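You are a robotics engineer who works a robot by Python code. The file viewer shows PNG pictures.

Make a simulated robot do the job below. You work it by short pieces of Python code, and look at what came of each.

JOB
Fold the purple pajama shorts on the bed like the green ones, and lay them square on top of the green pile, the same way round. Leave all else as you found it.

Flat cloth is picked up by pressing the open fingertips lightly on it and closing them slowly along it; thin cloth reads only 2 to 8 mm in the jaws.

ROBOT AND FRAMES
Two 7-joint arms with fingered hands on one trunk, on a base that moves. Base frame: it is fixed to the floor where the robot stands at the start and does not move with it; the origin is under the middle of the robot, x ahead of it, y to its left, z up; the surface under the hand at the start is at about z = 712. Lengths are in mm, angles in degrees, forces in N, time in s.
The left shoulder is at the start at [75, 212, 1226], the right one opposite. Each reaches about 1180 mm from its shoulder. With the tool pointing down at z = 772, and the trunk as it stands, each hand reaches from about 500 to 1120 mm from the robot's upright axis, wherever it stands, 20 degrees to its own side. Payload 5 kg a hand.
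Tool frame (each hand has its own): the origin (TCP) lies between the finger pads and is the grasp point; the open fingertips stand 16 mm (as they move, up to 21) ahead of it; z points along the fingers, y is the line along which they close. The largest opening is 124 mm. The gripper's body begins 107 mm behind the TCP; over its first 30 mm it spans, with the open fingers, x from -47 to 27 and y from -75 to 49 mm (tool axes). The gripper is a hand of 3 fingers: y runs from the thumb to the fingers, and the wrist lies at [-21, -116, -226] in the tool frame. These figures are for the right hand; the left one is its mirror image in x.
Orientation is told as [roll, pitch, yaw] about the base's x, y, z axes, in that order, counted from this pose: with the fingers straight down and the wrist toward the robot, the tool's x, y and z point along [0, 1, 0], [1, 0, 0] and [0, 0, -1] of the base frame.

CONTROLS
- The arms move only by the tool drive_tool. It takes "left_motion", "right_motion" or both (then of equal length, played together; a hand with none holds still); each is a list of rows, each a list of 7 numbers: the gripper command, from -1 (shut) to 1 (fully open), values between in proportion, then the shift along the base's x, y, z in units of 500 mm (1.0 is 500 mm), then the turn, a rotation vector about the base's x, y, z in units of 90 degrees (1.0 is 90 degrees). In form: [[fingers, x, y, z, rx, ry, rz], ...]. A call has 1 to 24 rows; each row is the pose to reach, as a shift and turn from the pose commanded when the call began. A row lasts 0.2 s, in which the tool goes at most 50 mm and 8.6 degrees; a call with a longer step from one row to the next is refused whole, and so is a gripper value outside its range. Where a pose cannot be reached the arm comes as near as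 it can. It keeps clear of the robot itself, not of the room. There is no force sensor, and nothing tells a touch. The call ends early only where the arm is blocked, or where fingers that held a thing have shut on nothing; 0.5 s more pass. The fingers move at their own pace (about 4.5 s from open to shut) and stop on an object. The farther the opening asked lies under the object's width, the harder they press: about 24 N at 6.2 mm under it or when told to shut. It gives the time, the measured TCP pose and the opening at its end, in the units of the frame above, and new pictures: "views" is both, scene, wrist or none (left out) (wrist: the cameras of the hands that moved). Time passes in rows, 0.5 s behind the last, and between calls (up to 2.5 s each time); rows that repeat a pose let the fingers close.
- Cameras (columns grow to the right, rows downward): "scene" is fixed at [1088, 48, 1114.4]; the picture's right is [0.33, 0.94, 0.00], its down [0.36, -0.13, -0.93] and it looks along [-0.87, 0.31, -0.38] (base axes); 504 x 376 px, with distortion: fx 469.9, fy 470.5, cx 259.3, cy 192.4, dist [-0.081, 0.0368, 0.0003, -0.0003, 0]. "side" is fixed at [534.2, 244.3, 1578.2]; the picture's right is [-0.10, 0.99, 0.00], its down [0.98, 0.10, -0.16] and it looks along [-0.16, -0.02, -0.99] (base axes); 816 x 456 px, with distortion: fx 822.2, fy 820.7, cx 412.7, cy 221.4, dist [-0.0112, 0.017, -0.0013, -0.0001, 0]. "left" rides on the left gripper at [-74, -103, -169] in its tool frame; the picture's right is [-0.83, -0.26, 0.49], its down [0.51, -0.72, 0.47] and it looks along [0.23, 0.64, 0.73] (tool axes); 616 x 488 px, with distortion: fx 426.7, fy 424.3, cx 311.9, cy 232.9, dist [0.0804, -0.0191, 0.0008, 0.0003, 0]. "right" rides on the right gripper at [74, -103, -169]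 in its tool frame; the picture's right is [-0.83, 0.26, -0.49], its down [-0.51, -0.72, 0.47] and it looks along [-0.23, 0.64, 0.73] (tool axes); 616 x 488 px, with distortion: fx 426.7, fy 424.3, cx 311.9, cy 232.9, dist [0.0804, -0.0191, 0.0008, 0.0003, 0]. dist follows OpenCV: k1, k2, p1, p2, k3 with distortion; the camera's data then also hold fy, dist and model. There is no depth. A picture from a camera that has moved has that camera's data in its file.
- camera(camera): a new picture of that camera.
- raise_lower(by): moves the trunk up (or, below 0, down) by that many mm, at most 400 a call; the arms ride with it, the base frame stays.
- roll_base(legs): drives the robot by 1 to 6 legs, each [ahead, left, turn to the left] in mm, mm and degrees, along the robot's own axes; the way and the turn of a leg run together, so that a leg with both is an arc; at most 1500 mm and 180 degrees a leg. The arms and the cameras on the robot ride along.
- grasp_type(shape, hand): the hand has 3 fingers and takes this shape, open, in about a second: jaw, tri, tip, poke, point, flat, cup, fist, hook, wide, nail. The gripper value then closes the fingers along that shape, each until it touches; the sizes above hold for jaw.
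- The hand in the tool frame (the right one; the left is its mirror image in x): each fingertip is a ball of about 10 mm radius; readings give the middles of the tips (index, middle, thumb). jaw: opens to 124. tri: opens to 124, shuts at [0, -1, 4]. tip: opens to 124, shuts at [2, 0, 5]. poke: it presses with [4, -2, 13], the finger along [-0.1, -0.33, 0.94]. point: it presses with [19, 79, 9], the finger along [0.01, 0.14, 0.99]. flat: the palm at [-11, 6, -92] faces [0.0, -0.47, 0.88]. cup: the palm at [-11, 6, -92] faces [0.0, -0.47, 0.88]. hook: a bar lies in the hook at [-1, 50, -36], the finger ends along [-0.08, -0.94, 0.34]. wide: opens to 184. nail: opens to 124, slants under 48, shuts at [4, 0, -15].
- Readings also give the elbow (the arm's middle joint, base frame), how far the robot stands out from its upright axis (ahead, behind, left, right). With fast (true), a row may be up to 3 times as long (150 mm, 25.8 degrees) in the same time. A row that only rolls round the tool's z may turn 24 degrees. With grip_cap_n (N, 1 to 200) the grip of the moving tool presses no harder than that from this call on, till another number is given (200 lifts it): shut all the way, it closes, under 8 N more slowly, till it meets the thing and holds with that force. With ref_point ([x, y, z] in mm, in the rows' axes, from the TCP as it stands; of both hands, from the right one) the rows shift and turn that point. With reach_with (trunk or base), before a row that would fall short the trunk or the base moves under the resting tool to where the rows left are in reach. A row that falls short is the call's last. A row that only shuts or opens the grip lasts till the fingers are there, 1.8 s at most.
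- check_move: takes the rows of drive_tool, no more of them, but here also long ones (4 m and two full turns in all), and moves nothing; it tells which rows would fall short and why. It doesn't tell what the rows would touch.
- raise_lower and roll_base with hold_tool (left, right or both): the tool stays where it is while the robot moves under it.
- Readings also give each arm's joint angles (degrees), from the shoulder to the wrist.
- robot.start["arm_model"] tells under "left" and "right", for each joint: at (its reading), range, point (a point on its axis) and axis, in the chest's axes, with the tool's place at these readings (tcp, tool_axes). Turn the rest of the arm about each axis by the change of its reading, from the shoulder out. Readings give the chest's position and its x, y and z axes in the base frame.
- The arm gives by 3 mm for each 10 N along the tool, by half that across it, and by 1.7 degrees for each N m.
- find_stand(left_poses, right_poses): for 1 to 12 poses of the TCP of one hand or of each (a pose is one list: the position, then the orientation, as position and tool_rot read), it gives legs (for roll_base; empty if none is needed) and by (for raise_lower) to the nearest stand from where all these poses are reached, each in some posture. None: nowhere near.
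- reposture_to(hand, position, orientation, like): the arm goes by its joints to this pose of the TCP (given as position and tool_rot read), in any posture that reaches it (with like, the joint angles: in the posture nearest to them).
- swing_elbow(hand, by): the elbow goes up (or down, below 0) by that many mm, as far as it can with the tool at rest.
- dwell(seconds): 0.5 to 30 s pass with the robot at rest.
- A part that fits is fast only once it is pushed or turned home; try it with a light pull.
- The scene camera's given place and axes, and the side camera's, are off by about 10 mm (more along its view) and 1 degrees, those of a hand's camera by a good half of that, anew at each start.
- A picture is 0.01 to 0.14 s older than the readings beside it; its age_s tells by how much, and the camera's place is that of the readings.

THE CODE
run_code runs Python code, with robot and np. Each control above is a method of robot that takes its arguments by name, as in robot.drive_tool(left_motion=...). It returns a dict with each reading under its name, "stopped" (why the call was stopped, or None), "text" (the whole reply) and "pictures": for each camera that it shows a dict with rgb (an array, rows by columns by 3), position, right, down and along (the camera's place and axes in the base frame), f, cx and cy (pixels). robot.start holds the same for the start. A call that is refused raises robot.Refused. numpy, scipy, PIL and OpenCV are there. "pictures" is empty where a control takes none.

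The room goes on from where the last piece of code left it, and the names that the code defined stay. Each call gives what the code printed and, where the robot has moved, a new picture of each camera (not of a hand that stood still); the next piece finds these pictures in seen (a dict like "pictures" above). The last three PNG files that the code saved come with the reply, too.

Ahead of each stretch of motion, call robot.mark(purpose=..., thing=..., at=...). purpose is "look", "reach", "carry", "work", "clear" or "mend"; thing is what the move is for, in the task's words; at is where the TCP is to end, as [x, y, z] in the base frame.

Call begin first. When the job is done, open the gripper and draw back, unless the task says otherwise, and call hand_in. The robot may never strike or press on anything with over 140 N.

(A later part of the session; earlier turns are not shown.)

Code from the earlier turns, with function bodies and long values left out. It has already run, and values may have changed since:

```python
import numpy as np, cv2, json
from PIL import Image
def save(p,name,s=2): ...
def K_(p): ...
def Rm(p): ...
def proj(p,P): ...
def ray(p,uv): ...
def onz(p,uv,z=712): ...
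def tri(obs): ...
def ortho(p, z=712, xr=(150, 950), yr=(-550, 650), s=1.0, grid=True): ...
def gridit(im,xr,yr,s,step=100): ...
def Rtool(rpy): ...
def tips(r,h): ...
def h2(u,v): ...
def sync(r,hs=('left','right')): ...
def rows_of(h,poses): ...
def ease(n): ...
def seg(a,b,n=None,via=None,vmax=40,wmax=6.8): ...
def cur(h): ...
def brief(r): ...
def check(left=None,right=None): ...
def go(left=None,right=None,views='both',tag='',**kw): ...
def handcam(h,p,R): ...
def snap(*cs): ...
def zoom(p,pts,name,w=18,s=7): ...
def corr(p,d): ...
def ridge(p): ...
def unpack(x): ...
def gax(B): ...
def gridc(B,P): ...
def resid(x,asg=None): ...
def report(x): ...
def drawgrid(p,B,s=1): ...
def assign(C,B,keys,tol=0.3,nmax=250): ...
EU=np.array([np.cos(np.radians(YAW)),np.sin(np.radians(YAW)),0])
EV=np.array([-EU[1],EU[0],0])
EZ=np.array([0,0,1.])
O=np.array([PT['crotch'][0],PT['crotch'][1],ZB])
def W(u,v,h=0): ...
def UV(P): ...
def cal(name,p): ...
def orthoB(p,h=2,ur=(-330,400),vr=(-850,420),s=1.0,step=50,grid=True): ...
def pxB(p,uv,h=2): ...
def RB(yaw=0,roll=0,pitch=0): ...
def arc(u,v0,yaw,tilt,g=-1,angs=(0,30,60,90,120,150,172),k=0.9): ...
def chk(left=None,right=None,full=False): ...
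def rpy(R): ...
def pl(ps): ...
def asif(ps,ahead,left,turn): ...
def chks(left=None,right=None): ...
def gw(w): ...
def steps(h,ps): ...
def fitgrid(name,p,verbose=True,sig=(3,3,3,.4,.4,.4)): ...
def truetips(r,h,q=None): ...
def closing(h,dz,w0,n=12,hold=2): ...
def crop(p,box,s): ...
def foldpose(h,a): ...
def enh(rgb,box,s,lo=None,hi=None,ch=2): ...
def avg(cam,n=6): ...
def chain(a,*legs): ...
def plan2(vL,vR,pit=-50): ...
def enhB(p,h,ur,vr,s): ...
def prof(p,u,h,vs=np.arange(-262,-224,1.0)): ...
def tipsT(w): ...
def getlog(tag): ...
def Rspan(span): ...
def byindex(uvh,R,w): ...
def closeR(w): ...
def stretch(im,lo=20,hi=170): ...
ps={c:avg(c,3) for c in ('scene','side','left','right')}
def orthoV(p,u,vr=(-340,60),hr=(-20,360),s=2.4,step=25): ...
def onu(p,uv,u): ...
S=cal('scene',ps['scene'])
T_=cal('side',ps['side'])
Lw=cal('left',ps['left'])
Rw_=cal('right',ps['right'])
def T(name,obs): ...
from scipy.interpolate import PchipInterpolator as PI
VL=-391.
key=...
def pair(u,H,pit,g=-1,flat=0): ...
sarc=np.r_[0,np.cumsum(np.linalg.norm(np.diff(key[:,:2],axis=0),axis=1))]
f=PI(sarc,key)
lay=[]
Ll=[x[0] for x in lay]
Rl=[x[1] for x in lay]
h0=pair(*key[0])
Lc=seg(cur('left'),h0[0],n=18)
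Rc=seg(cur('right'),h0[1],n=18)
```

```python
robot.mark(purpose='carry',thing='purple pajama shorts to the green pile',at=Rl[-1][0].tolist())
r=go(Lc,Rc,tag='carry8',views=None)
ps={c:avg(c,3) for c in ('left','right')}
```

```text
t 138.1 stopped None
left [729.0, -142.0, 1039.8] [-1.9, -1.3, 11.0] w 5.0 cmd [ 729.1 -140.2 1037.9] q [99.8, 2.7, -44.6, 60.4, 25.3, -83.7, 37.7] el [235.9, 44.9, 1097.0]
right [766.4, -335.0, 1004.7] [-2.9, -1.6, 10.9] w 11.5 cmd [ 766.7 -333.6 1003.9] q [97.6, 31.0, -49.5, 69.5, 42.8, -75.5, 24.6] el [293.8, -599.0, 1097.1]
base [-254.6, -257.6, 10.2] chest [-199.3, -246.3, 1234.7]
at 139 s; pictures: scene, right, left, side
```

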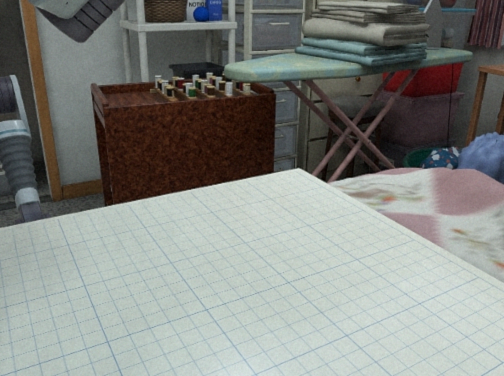

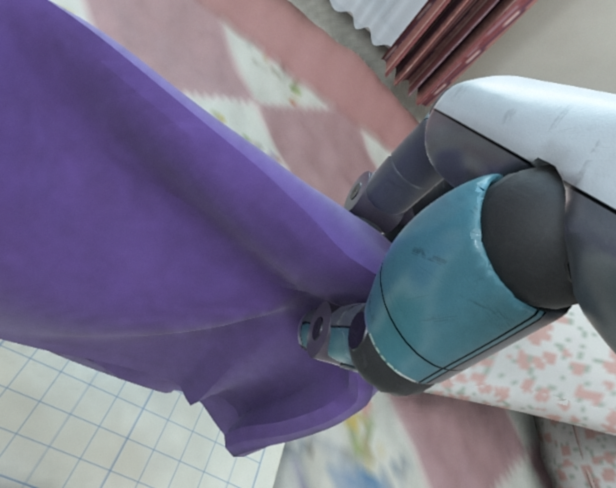

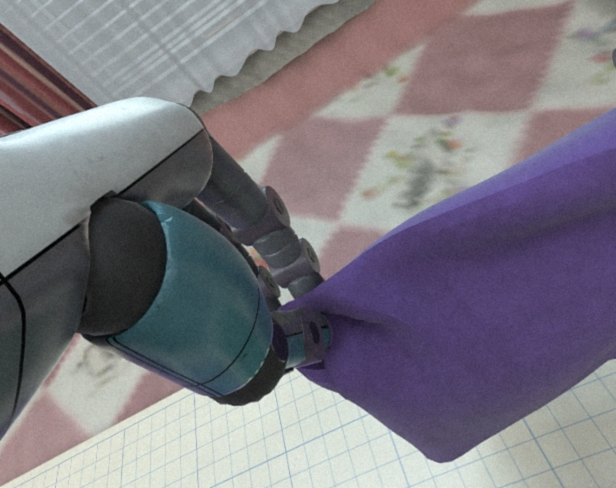

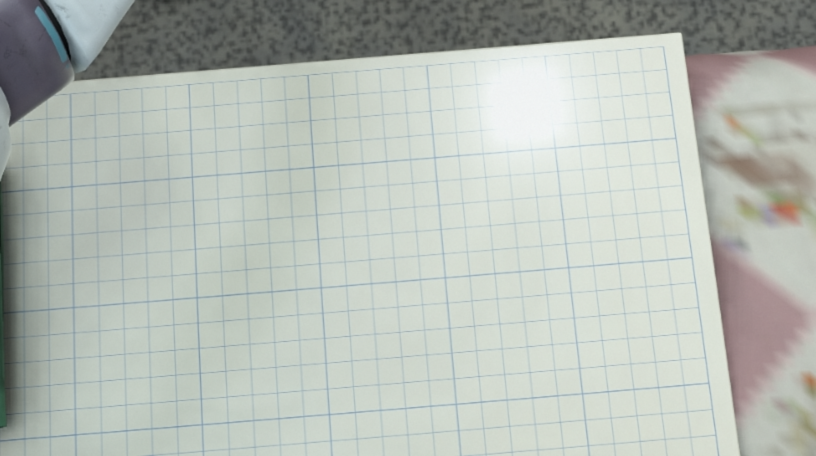

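```python
robot.mark(purpose='carry',thing='purple pajama shorts onto the green pile',at=Rl[-1][0].tolist())
r=go(Ll[:16],Rl[:16],tag='lay8a',views='wrist')
ps={c:avg(c,3) for c in ('left','right')}
Image.fromarray(np.hstack([ps['left']['rgb'],ps['right']['rgb']])).save('a_w.png')
```

```text
t 143.6 stopped None
left [484.2, -188.4, 869.9] [-2.3, -33.9, 12.0] w 2.5 cmd [ 484.2 -186.8  868.2] q [65.1, 21.4, -62.0, 114.2, -20.8, -80.2, 67.7] el [38.1, 159.0, 870.9]
right [539.5, -378.3, 841.0] [-3.7, -33.7, 13.0] w 11.2 cmd [ 539.6 -376.7  840. ] q [51.5, 53.9, -43.1, 118.0, -8.0, -52.1, 66.2] el [63.1, -793.0, 960.0]
base [-254.5, -257.6, 10.2] chest [-198.7, -246.5, 1235.7]
at 144 s; pictures: scene, right, left, side, a_w.png
```

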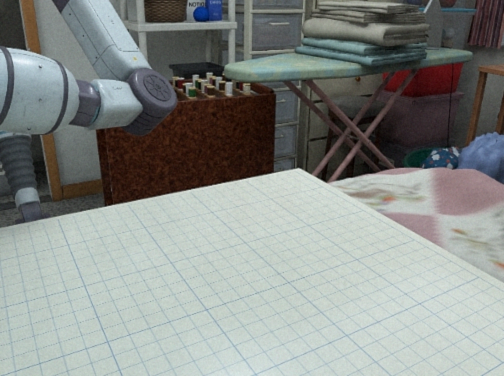

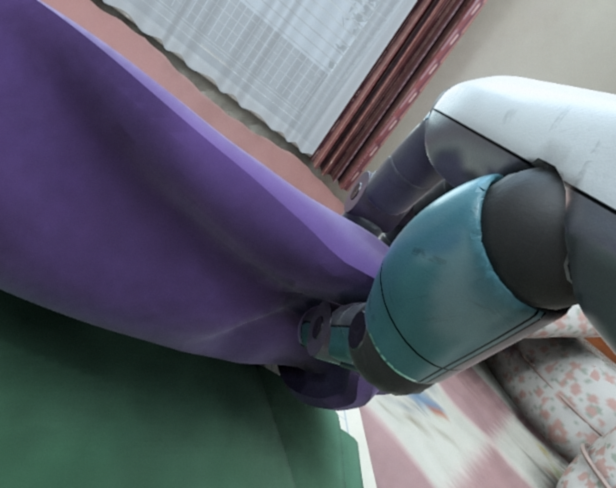

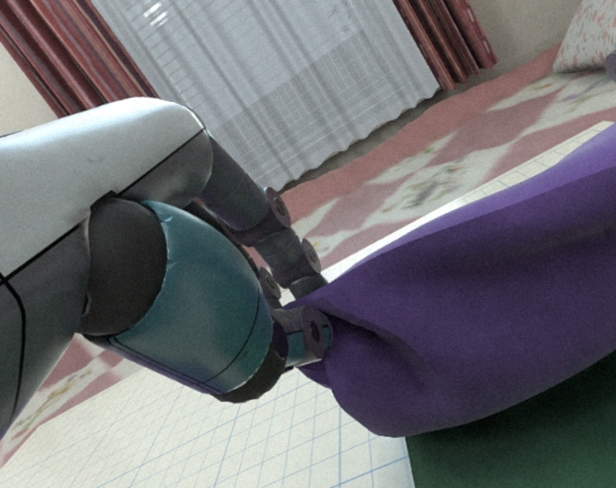

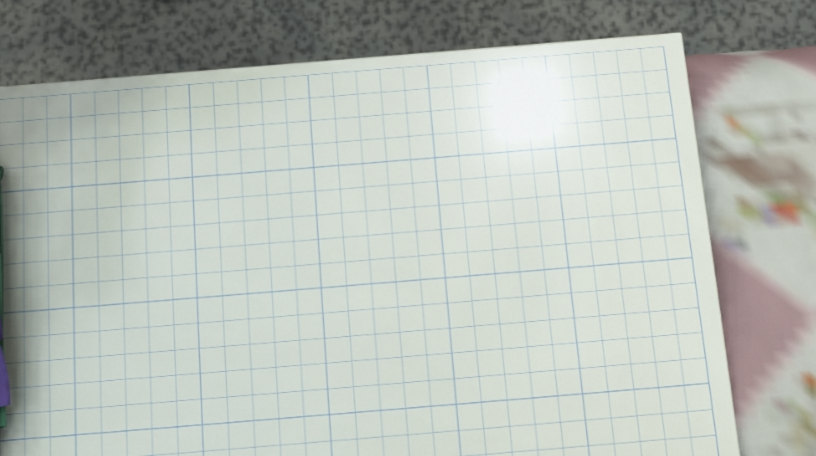

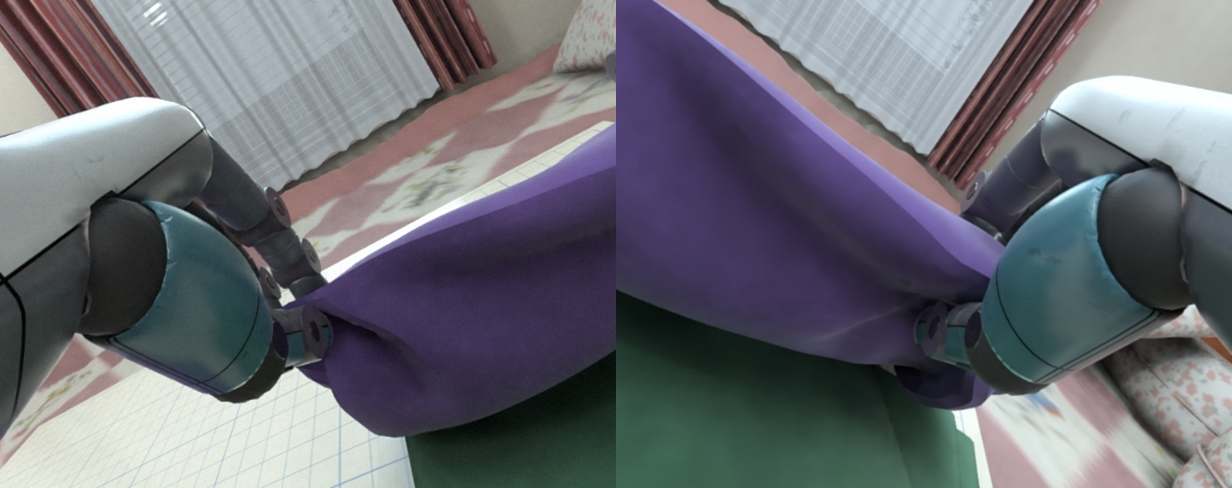

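```python
sd=avg('side',6); T_=cal('side',sd)
Image.fromarray(stretch(crop(sd,(0,290,60,450),7),10,170)).save('a_side.png')
print(pxB(T_,(10,405),35),pxB(T_,(3,325),35),pxB(T_,(6,425),22),pxB(T_,(3,168),15))
Lw=cal('left',ps['left']); Rw_=cal('right',ps['right'])
Image.fromarray(np.hstack([orthoB(Lw,h=24,ur=(-230,150),vr=(-750,-300),s=1.4),orthoB(Rw_,h=24,ur=(-230,150),vr=(-750,-300),s=1.4)])).save('a_w.png')
Image.fromarray(stretch(crop(ps['right'],(200,290,420,488),5),0,140)).save('a_r.png')
```

```text
[[  65.7 -371.3   35. ]] [[ -10.9 -377.9   35. ]] [[  84.7 -381.7   22. ]] [[-172.6 -387.7   15. ]]
at 144 s; pictures: a_side.png, a_w.png, a_r.png
```

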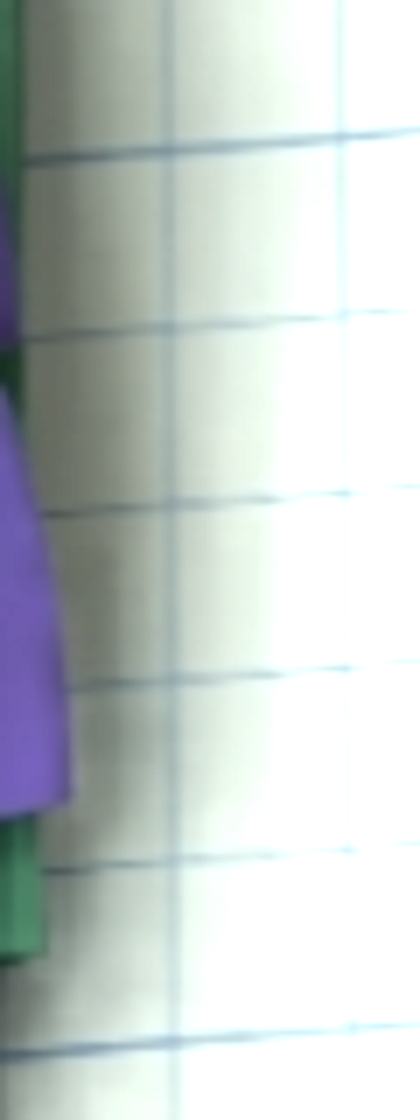

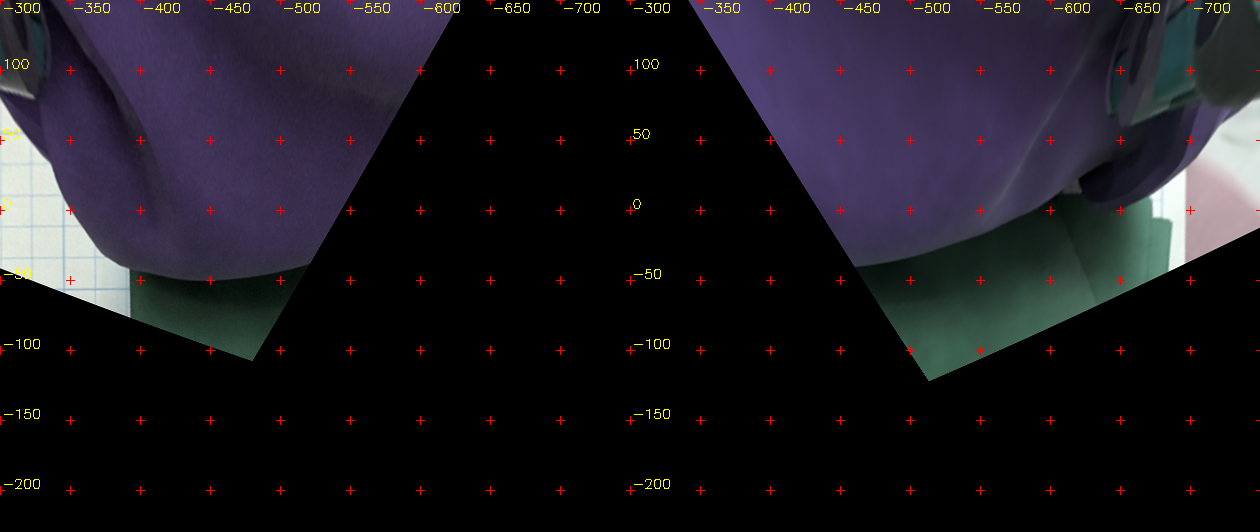

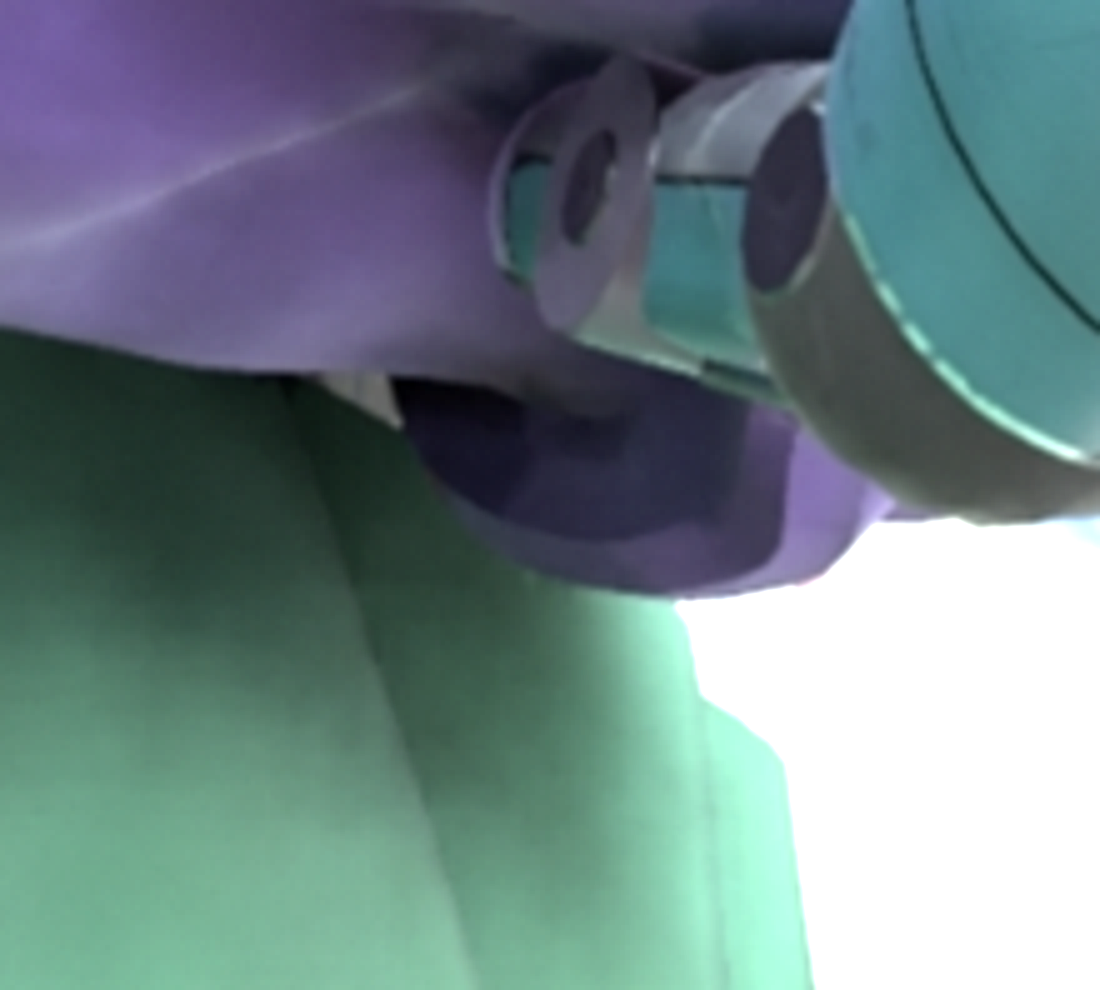

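```python
r=go(Ll[16:],Rl[16:],tag='lay8b',views=None)
ps={c:avg(c,3) for c in ('left','right','side')}
Image.fromarray(stretch(crop(ps['side'],(0,130,80,456),3),10,170)).save('a_side.png')
```

```text
t 146.1 stopped None
left [386.9, -206.7, 782.8] [-4.2, -61.8, 14.7] w 2.2 cmd [ 387.2 -205.2  779.9] q [51.6, 24.4, -76.1, 108.3, -70.6, -76.8, 93.9] el [-64.9, 161.2, 816.0]
right [457.6, -394.5, 781.5] [-6.3, -61.8, 16.2] w 11.2 cmd [ 457.4 -392.4  779.9] q [23.4, 46.1, -32.3, 113.4, -78.7, -41.9, 110.1] el [-84.1, -778.0, 879.1]
base [-254.5, -257.6, 10.2] chest [-199.4, -246.8, 1235.3]
at 146 s; pictures: scene, right, left, side, a_side.png
```

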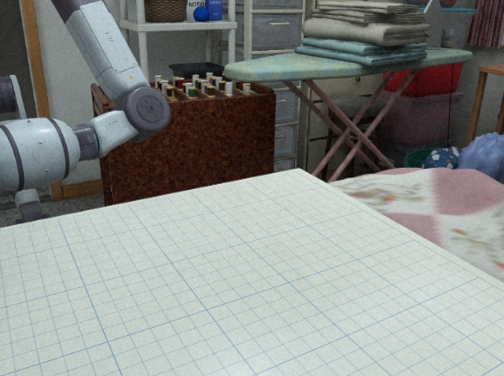

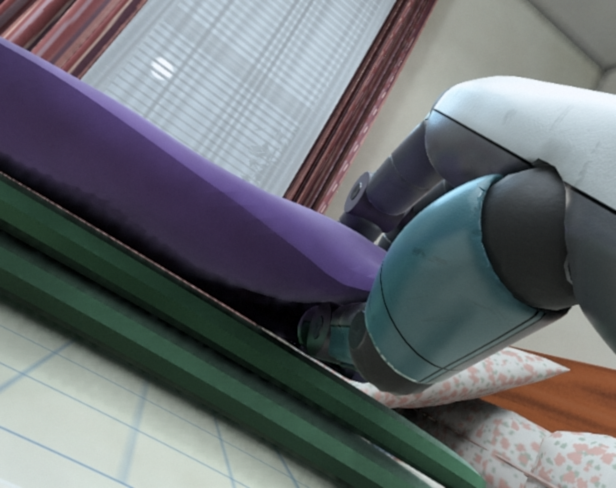

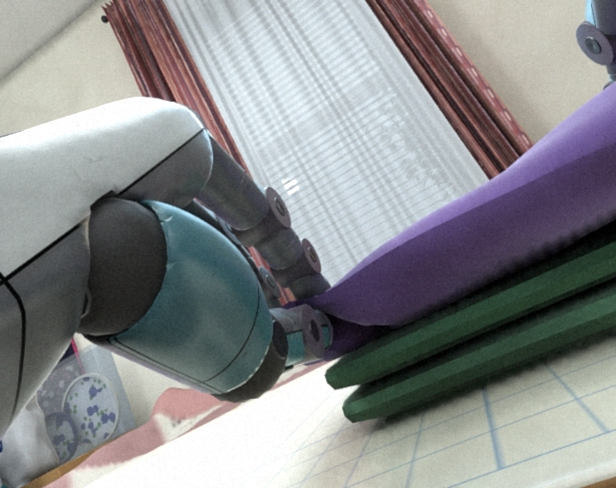

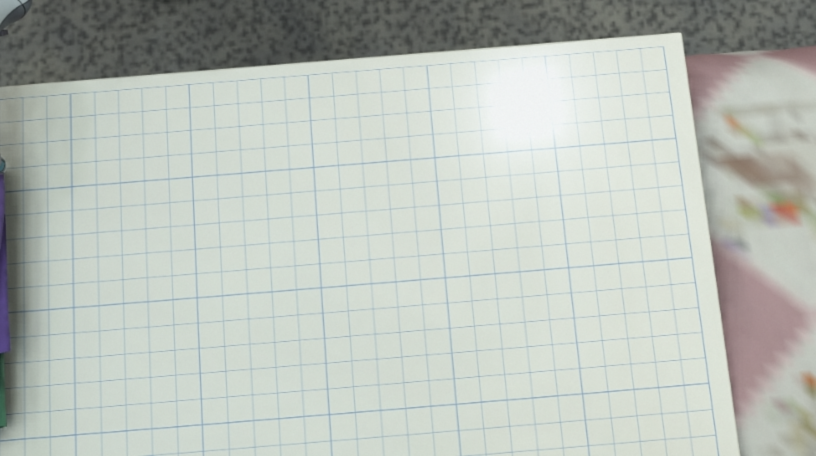

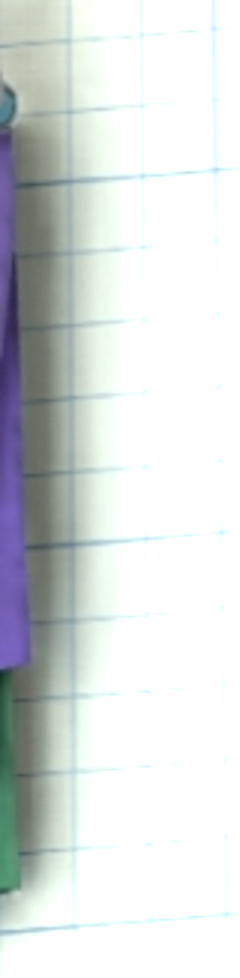

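```python
def release(h,w0,w1,n):
    p,R,g=cur(h); y=R[:,1]
    return [(p+y*(w-w0)/2+EZ*1.0,R,gw(w)) for w in np.linspace(w0,w1,n+1)[1:]]
La=release('left',4,40,7); Ra=release('right',11,48,7)
Lb=chain(La[-1],((La[-1][0]-EU*45+EZ*4,La[-1][1],La[-1][2]),4)); Rb=chain(Ra[-1],((Ra[-1][0]-EU*78+EZ*3,Ra[-1][1],Ra[-1][2]),5))
Lb=Lb+[Lb[-1]]
Lb=chain(La[-1],((La[-1][0]-EU*50+EZ*4,La[-1][1],La[-1][2]),5))
Lc=seg(Lb[-1],(W(-215,-335,165),RB(0,0,-6),gw(40)),n=11,via=W(-262,-385,120)); Rc=seg(Rb[-1],(W(-215,-690,165),RB(0,0,-6),gw(40)),n=11,via=W(-262,-600,120))
L=La+Lb+Lc; R_=Ra+Rb+Rc
print(len(L),len(R_),steps('left',L),steps('right',R_)); t=chks(L,R_); print(t)
if 'every row' in t and steps('left',L)[1]<8.6:
    robot.mark(purpose='clear',thing='purple pajama shorts',at=R_[-1][0].tolist())
    r=go(L,R_,tag='rel8',views='wrist')
    ps={c:avg(c,4) for c in ('left','right','side')}
```

```text
23 23 (np.float64(13.2), np.float64(6.4)) (np.float64(17.7), np.float64(6.4))
every row is in reach
t 151.6 stopped None
left [338.0, -159.7, 897.0] [-0.1, -6.2, 10.6] w 39.5 cmd [ 338.4 -157.5  894.9] q [59.7, 19.3, -47.1, 130.5, 4.2, -108.5, 51.5] el [14.0, 142.2, 845.9]
right [405.0, -508.1, 896.2] [-0.1, -6.2, 11.0] w 40.5 cmd [ 404.8 -506.2  894.9] q [43.3, 79.3, -27.3, 131.5, 40.1, -59.5, 55.1] el [-3.9, -900.9, 1132.1]
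base [-254.5, -257.6, 10.2] chest [-199.2, -246.7, 1235.1]
at 152 s; pictures: scene, right, left, side
```

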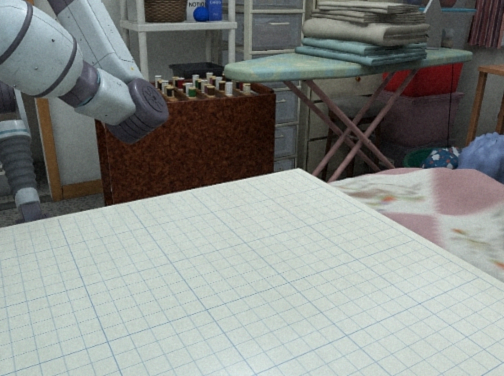

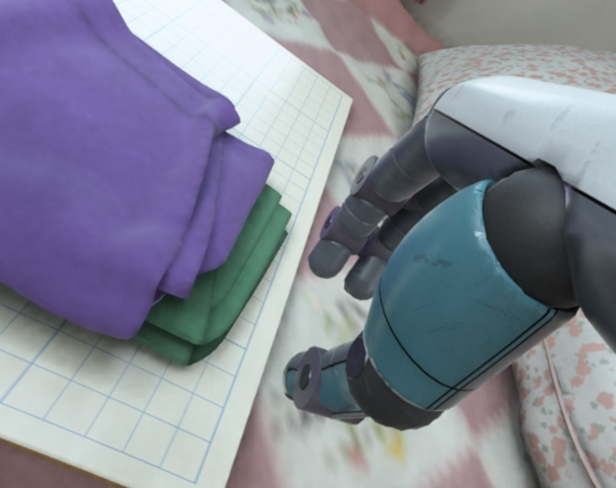

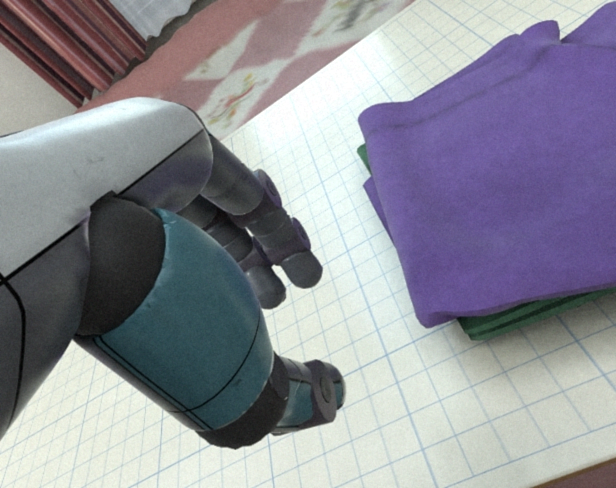

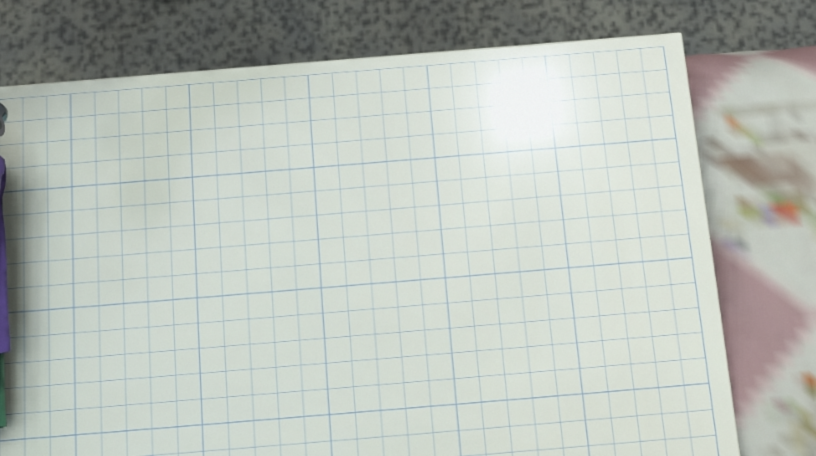

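```python
try:
    qL=fitgrid('left',ps['left']); qR=fitgrid('right',ps['right'])
except Exception as e:
    print(e); qL=cal('left',ps['left']); qR=cal('right',ps['right'])
print(UV(qL['position']),UV(cal('left',ps['left'])['position']),UV(qR['position']),UV(cal('right',ps['right'])['position']))
qL=dict(qL); qL['rgb']=ps['left']['rgb']; qR=dict(qR); qR['rgb']=ps['right']['rgb']
ur=(-250,150); vr=(-730,-330)
Image.fromarray(np.hstack([orthoB(qL,h=36,ur=ur,vr=vr,s=1.8),orthoB(qR,h=36,ur=ur,vr=vr,s=1.8)])).save('a_o.png')
Image.fromarray(stretch(crop(ps['right'],(0,0,320,380),3),10,210)).save('a_r.png')
Image.fromarray(stretch(crop(ps['left'],(336,0,616,360),3),10,210)).save('a_l.png')
```

```text
left n 400 d [-6.73 -1.71  5.31 -0.06 -0.39  0.08] med 0.17
right n 400 d [-2.69 -5.02  2.01  0.02  0.15  0.18] med 0.16
[[-329.988574   -408.30861791  323.61332955]] [[-336.26879959 -414.30221543  322.58872376]] [[-335.34671608 -613.72259617  314.59113186]] [[-339.54721151 -618.06399702  314.54057487]]
at 152 s; pictures: a_o.png, a_r.png, a_l.png
```

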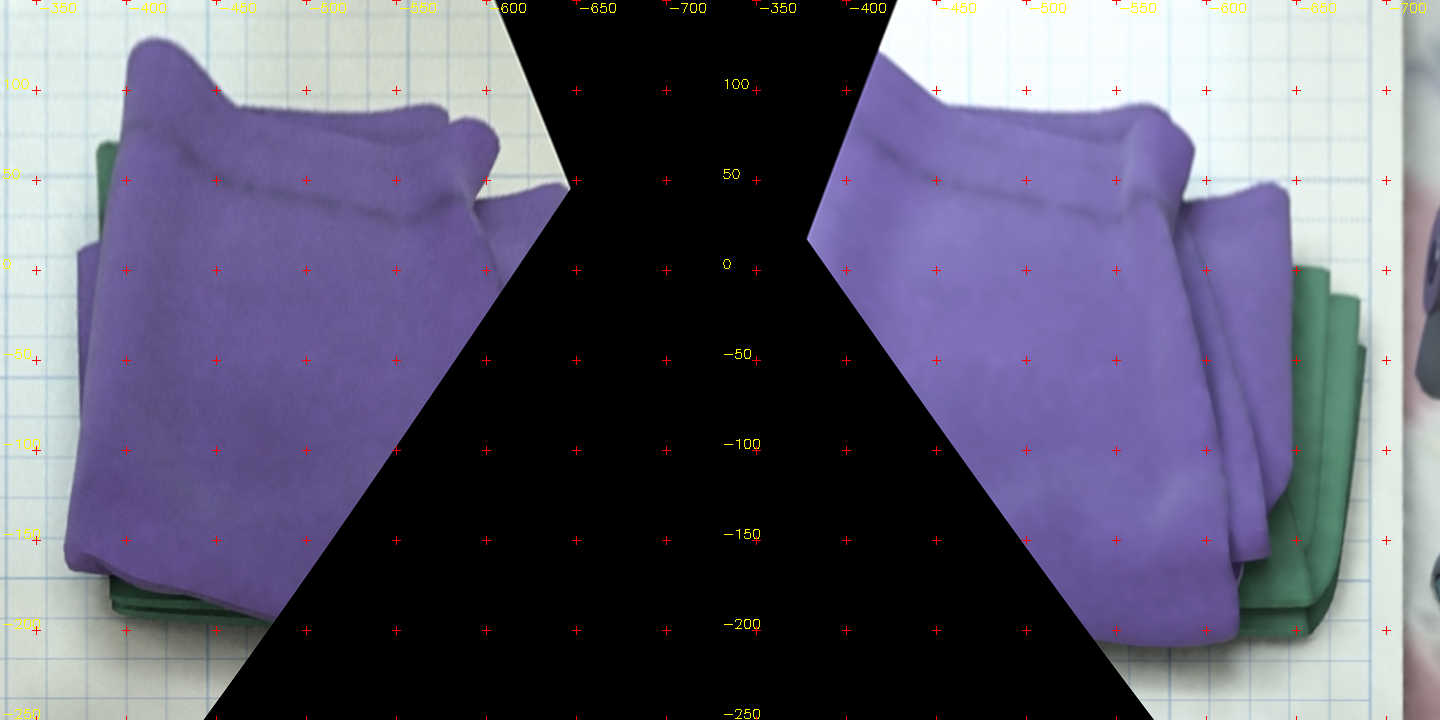

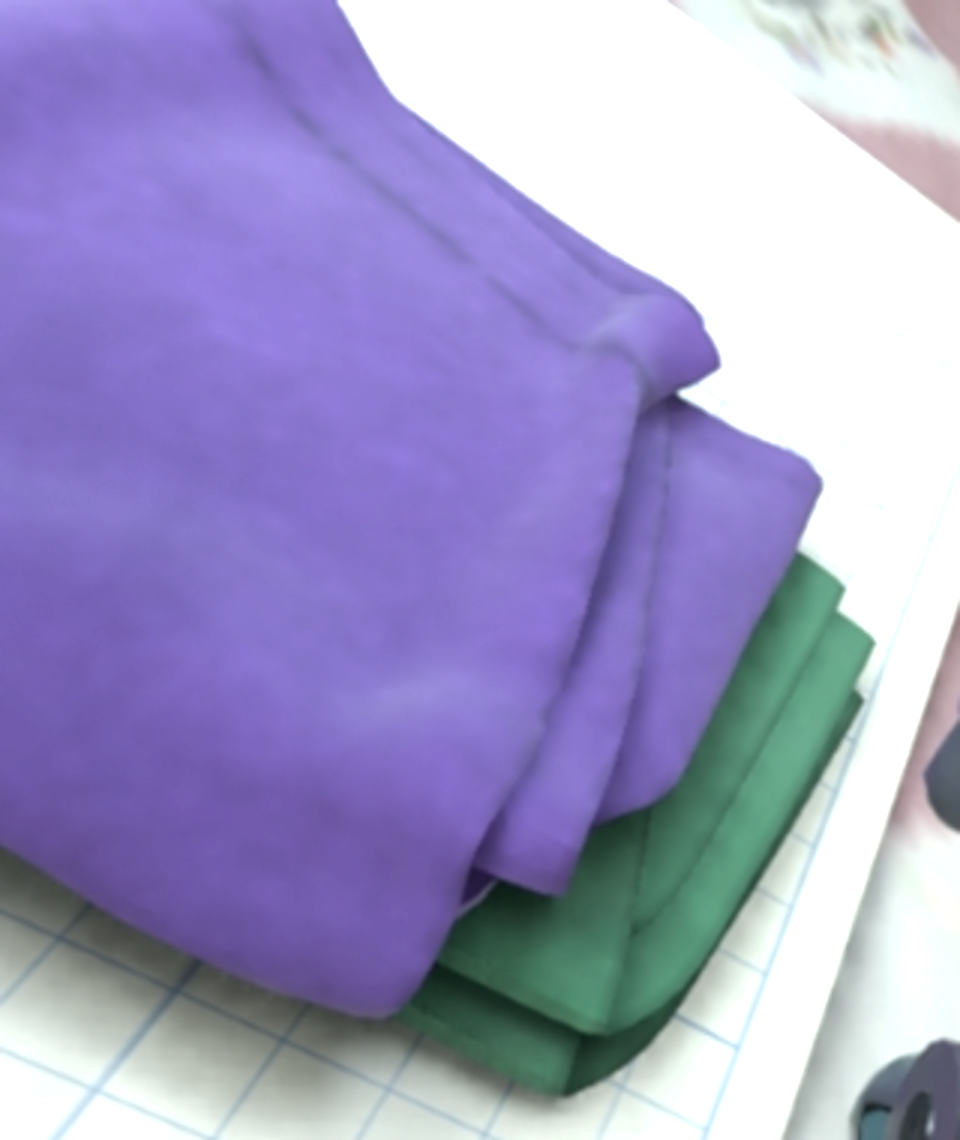

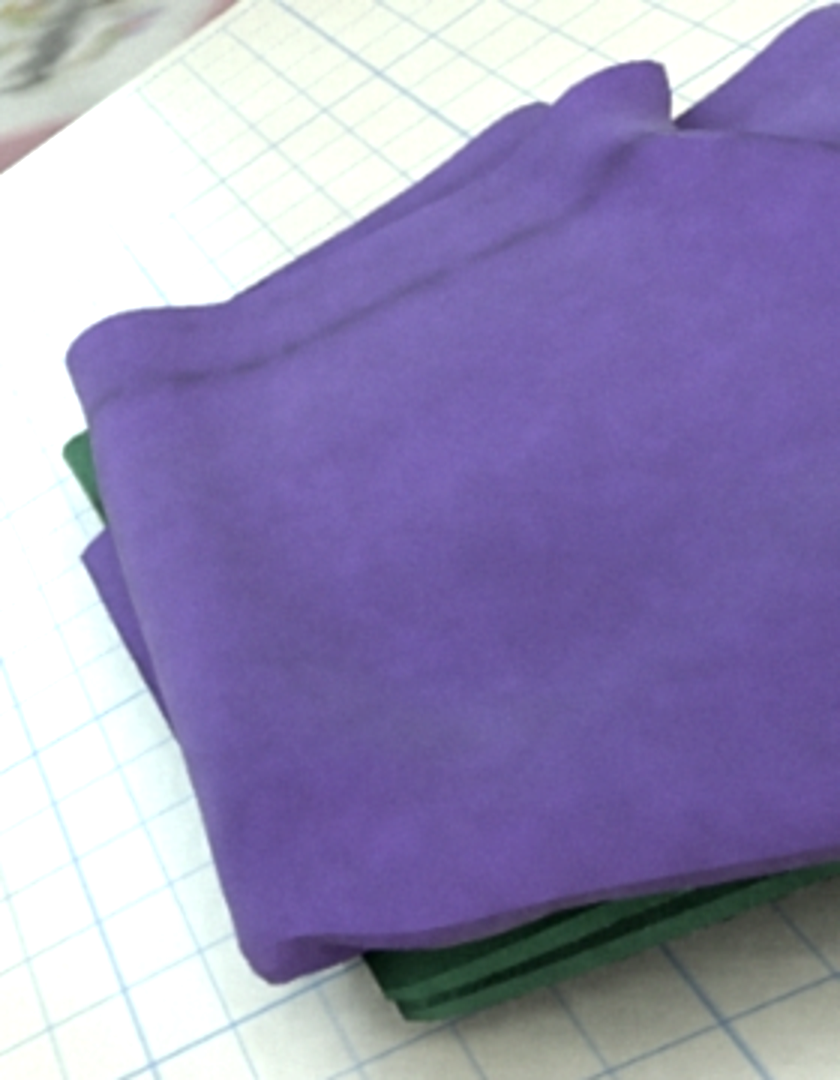

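```python
pl=avg('left',16); pr=avg('right',16); qL['rgb']=pl['rgb']; qR['rgb']=pr['rgb']
ur=(-230,130); vr=(-660,-350)
def hp(im):
    g=im.astype(np.float32).mean(2); g=cv2.GaussianBlur(g,(0,0),1.2)-cv2.GaussianBlur(g,(0,0),7); return np.clip(g,-4,4)
Hs=np.arange(10,80,1.5); C=[]
for h in Hs:
    a=orthoB(qL,h=h,ur=ur,vr=vr,s=1,grid=False); b=orthoB(qR,h=h,ur=ur,vr=vr,s=1,grid=False)
    m=((a.sum(2)>0)&(b.sum(2)>0)).astype(np.float32); a=hp(a)*m; b=hp(b)*m
    G=lambda x:cv2.GaussianBlur(x,(0,0),10)
    C.append(G(a*b)/np.sqrt(G(a*a)*G(b*b)+1e-4))
C=np.array(C); best=Hs[C.argmax(0)]; sc=C.max(0)
print('v   ',list(range(-390,-640,-25)))
for u in range(100,-220,-20):
    print(u,[ (int(best[ur[1]-u,vr[1]-v]) if sc[ur[1]-u,vr[1]-v]>0.45 else None) for v in range(-390,-640,-25)])
```

```text
v    [-390, -415, -440, -465, -490, -515, -540, -565, -590, -615]
100 [None, None, 64, 32, 35, 32, 35, 35, 35, None]
80 [None, None, 46, 44, 38, 38, 38, 41, 46, 64]
60 [None, None, 47, 44, 44, 44, 44, 64, 62, 70]
40 [46, 38, 47, 44, 44, 46, 56, 55, 53, 73]
20 [None, None, 46, 44, 46, 46, 44, 56, 52, 70]
0 [None, None, 46, 46, 47, 47, 46, 56, 55, 43]
-20 [None, None, 47, 47, 47, 47, 47, 49, None, None]
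-40 [None, None, None, 47, 47, 47, 49, 50, 23, None]
-60 [None, None, None, 47, 47, 47, 47, None, 43, None]
-80 [None, 77, None, None, 47, 47, None, None, None, None]
-100 [None, None, 79, None, None, 46, 17, 16, None, None]
-120 [None, None, None, None, None, None, None, 20, None, None]
-140 [None, None, None, None, 44, 61, 58, None, None, None]
-160 [None, None, None, None, 58, 64, 64, None, None, None]
-180 [None, None, None, None, 73, 73, None, None, None, None]
-200 [None, None, None, None, None, None, None, None, None, None]
at 152 s; pictures: none, as the robot has not moved
```

```python
Rp=RB(-4,0,-60)
pre=(W(-228,-588,60),Rp,gw(52))
R_=seg(cur('right'),pre,n=11,via=W(-262,-620,115))
grasp=(W(-184,-590,50),Rp,gw(52))
print(steps('right',R_)); t=chks(None,R_+[grasp,(W(-180,-617,52),RB(1,0,-60),-1)]); print(t)
if 'every row' in t:
    robot.mark(purpose='reach',thing='purple pajama shorts: the cross fold, to square them on the pile',at=grasp[0].tolist())
    r=go(None,R_,tag='pre9',views='wrist')
    p2={c:avg(c,4) for c in ('left','right')}
    Image.fromarray(np.hstack([p2['left']['rgb'],stretch(p2['right']['rgb'],0,190)])).save('a_w.png')
```

```text
(np.float64(17.2), np.float64(6.1))
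every row is in reach
t 154.3 stopped None
left [337.9, -159.7, 897.1] [-0.1, -6.2, 10.6] w 39.5 cmd [ 338.4 -157.5  894.9] q [59.8, 19.3, -47.1, 130.5, 4.2, -108.5, 51.5] el [14.0, 142.2, 845.9]
right [373.0, -409.8, 790.6] [6.8, -59.9, 2.9] w 50.2 cmd [ 372.9 -408.4  789.9] q [12.6, 49.9, -30.3, 123.0, -77.8, -49.1, 112.8] el [-138.0, -810.0, 907.0]
base [-254.5, -257.6, 10.2] chest [-199.2, -246.7, 1234.9]
at 154 s; pictures: scene, right, side, a_w.png
```

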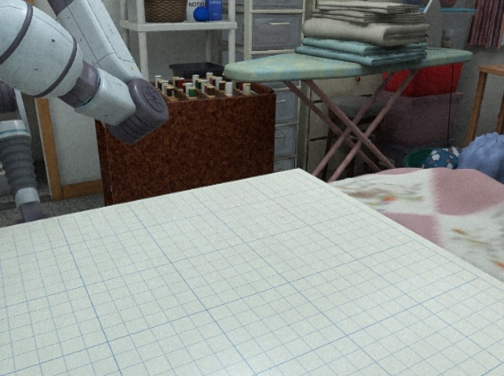

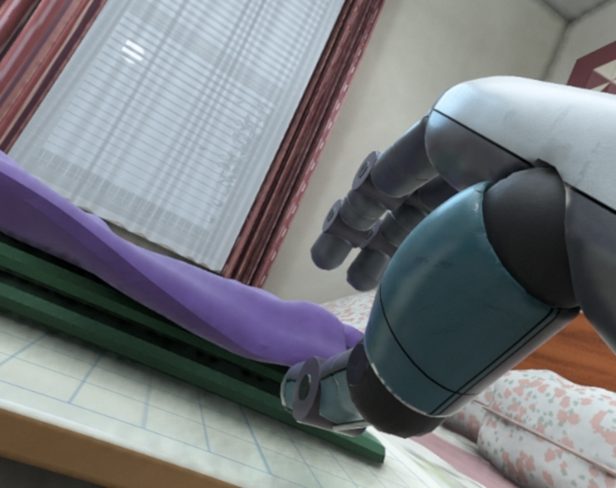

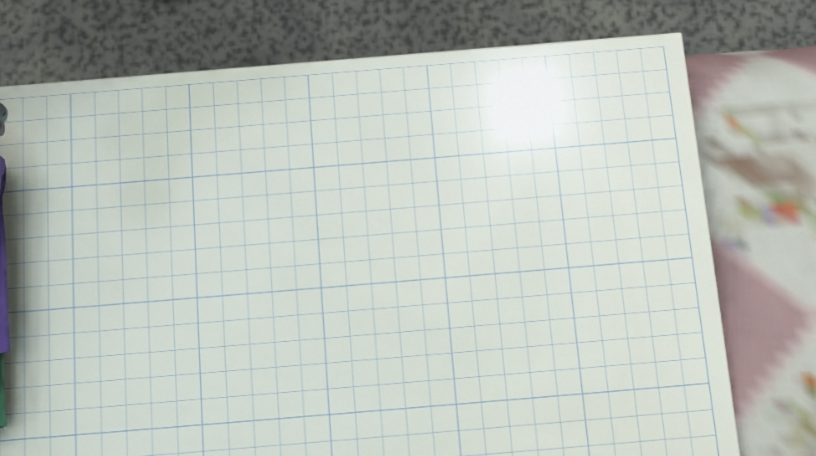

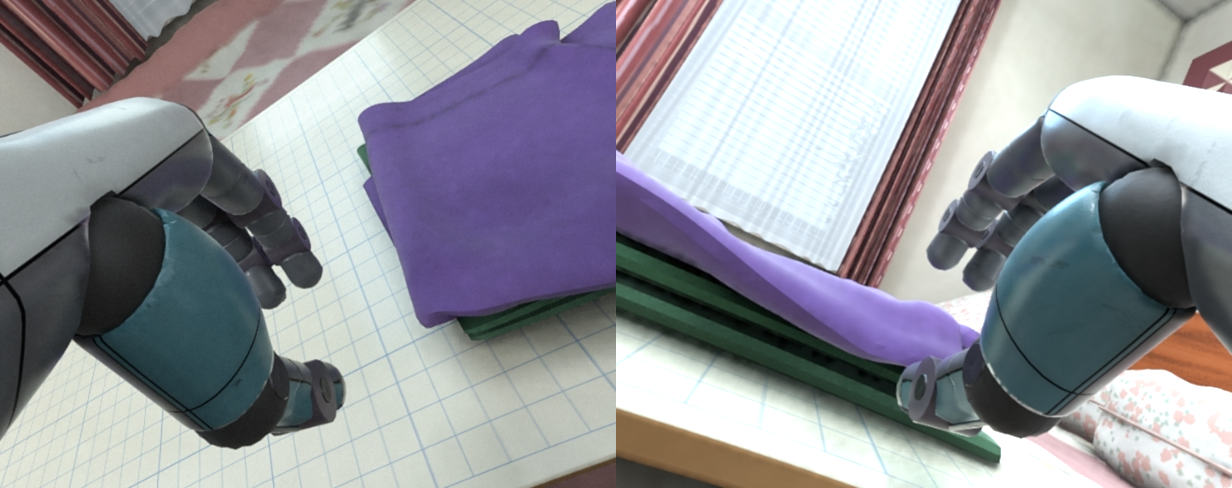

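```python
q=cal('right',p2['right']); print(UV(q['position']))
def orthoV2(p,u,vr,hr,s,step=10):
    hs=np.arange(hr[1],hr[0],-1/s); vs=np.arange(vr[1],vr[0],-1/s)
    H,Vv=np.meshgrid(hs,vs,indexing='ij')
    P=O+u*EU+Vv.reshape(-1,1)*EV+H.reshape(-1,1)*EZ
    uv=proj(p,P).reshape(*H.shape,2).astype(np.float32)
    im=cv2.remap(p['rgb'],uv[...,0],uv[...,1],cv2.INTER_CUBIC)
    return gridit(stretch(im,0,170),hr,vr,s,step)
Image.fromarray(np.vstack([orthoV2(q,-180,(-690,-430),(-15,100),5,20),orthoV2(q,-198,(-690,-430),(-15,100),5,20)])).save('a_r.png')
print(UV(tips(r,'right')).round(1))
```

```text
[[-418.32599072 -508.23702096   51.75673573]]
[[-206.  -582.8   89.3]
 [-206.4 -607.2   87.9]
 [-243.3 -586.5   27. ]]
at 154 s; pictures: a_r.png
```

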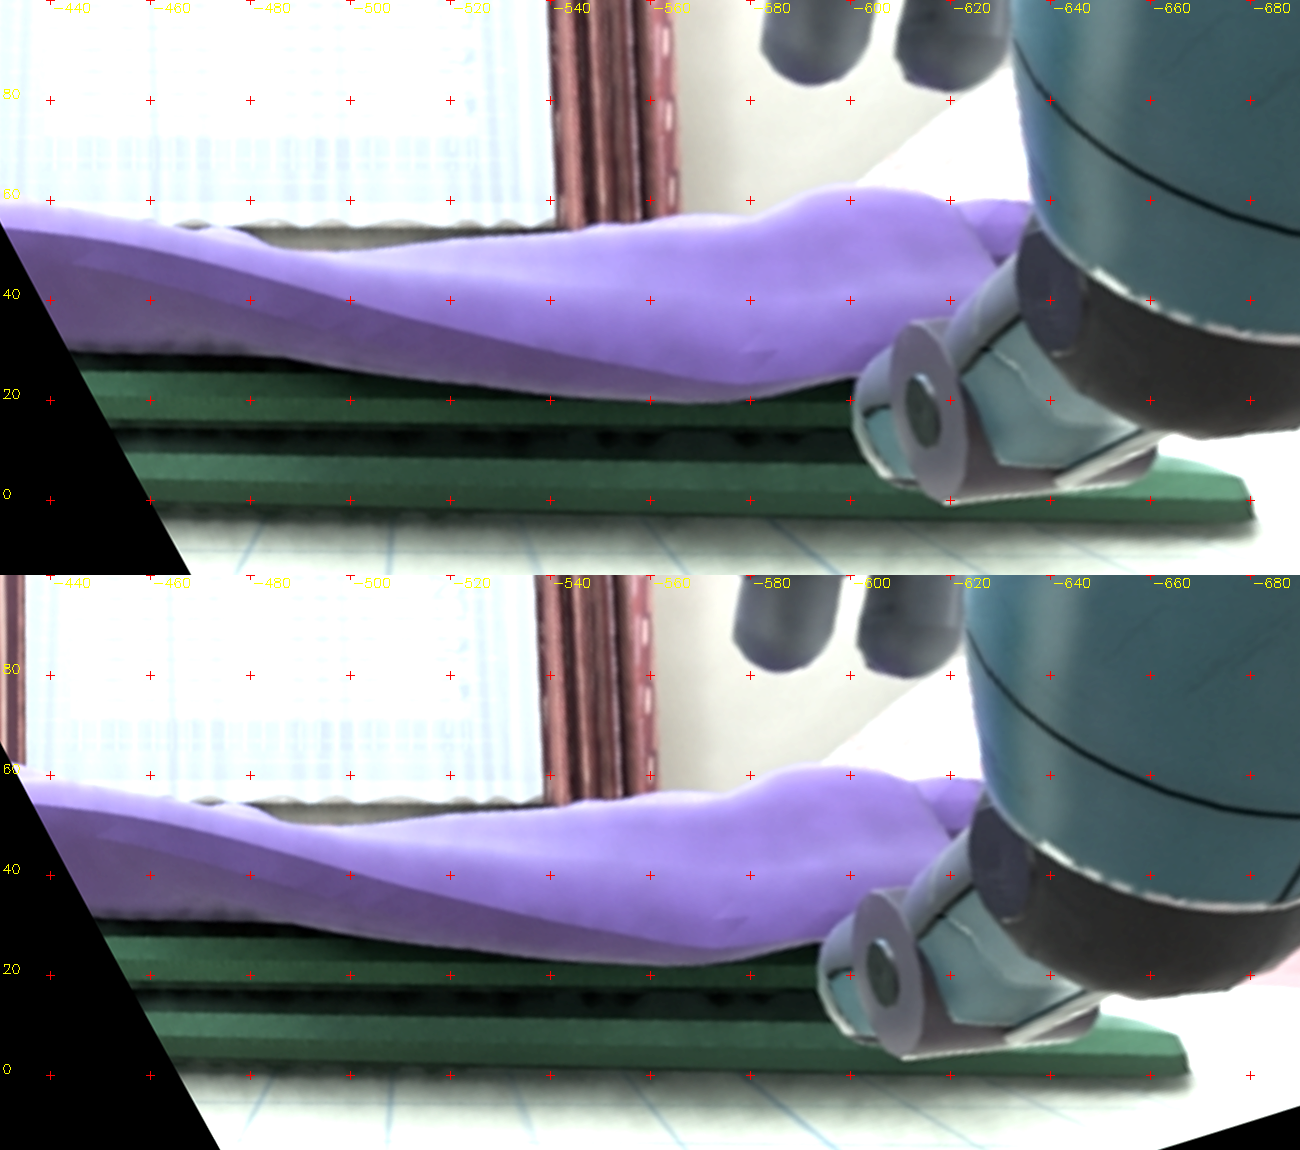

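```python
pg=W(-185,-586,50)
R_=chain(cur('right'),((W(-215,-587,50),Rp,gw(50)),2),((pg,Rp,gw(50)),3))
R_+=[(pg,Rp,gw(w)) for w in np.linspace(42,0,6)]+[(pg,Rp,-1)]
Rpull=seg(R_[-1],(W(-181,-613,49),RB(1,0,-60),-1),n=7)
print(steps('right',R_+Rpull)); t=chks(None,R_+Rpull); print(t)
if 'every row' in t:
    robot.mark(purpose='reach',thing='purple pajama shorts: the cross fold',at=pg.tolist())
    r=go(None,R_,tag='grip9',views='wrist')
    p2={c:avg(c,4) for c in ('left','right')}
```

```text
(np.float64(10.0), np.float64(0.9))
every row is in reach
t 158.0 stopped None
left [337.8, -159.7, 897.0] [-0.1, -6.2, 10.6] w 39.5 cmd [ 338.4 -157.5  894.9] q [59.8, 19.3, -47.1, 130.5, 4.2, -108.5, 51.5] el [14.0, 142.2, 845.9]
right [414.7, -399.3, 781.3] [6.9, -59.8, 2.8] w 12.8 cmd [ 414.8 -398.4  779.9] q [17.8, 46.6, -30.7, 118.4, -76.1, -45.6, 111.8] el [-115.8, -787.1, 884.0]
base [-254.6, -257.6, 10.2] chest [-199.3, -246.7, 1234.9]
at 158 s; pictures: scene, right, side
```

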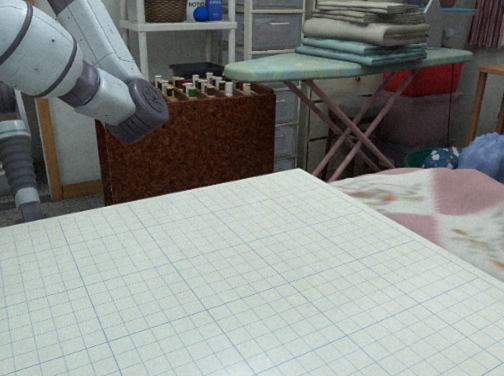

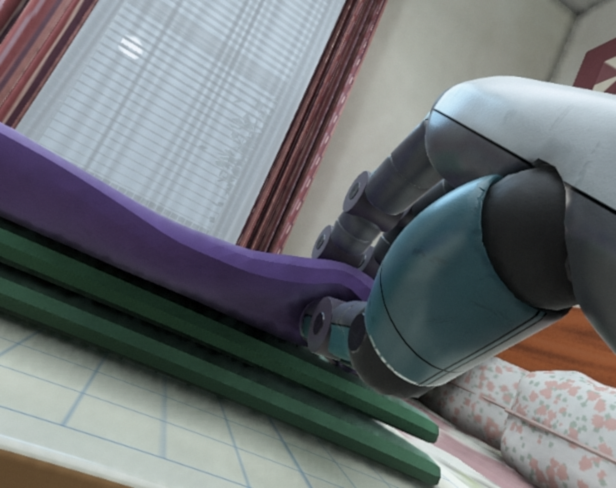

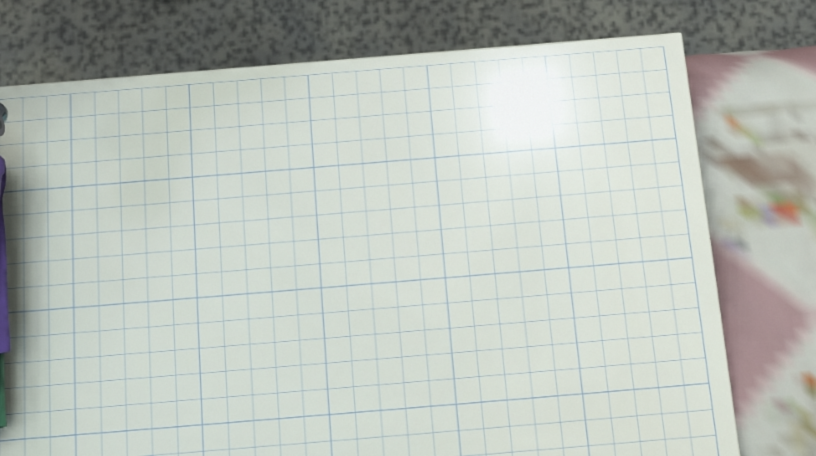

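```python
robot.mark(purpose='work',thing='purple pajama shorts: square them on the pile',at=Rpull[-1][0].tolist())
r=go(None,Rpull,tag='pull9',views=None)
p3={c:avg(c,6) for c in ('left','right','side')}
def withrgb(q,p): x=dict(q); x['rgb']=p['rgb']; return x
ur=(-250,150); vr=(-680,-330)
Image.fromarray(np.hstack([orthoB(withrgb(qL,pl),h=42,ur=ur,vr=vr,s=1.9),orthoB(withrgb(qL,p3['left']),h=42,ur=ur,vr=vr,s=1.9)])).save('a_o.png')
```

```text
t 159.9 stopped None
left [337.7, -159.6, 897.0] [-0.1, -6.2, 10.6] w 39.5 cmd [ 338.4 -157.5  894.9] q [59.7, 19.3, -47.1, 130.5, 4.2, -108.5, 51.6] el [14.0, 142.2, 845.9]
right [424.0, -425.0, 780.0] [-1.8, -60.1, 12.9] w 9.0 cmd [ 423.8 -424.2  778.9] q [17.7, 51.1, -30.2, 117.0, -78.3, -43.4, 114.7] el [-106.9, -812.1, 911.0]
base [-254.6, -257.6, 10.2] chest [-199.4, -246.6, 1235.1]
at 160 s; pictures: scene, right, side, a_o.png
```

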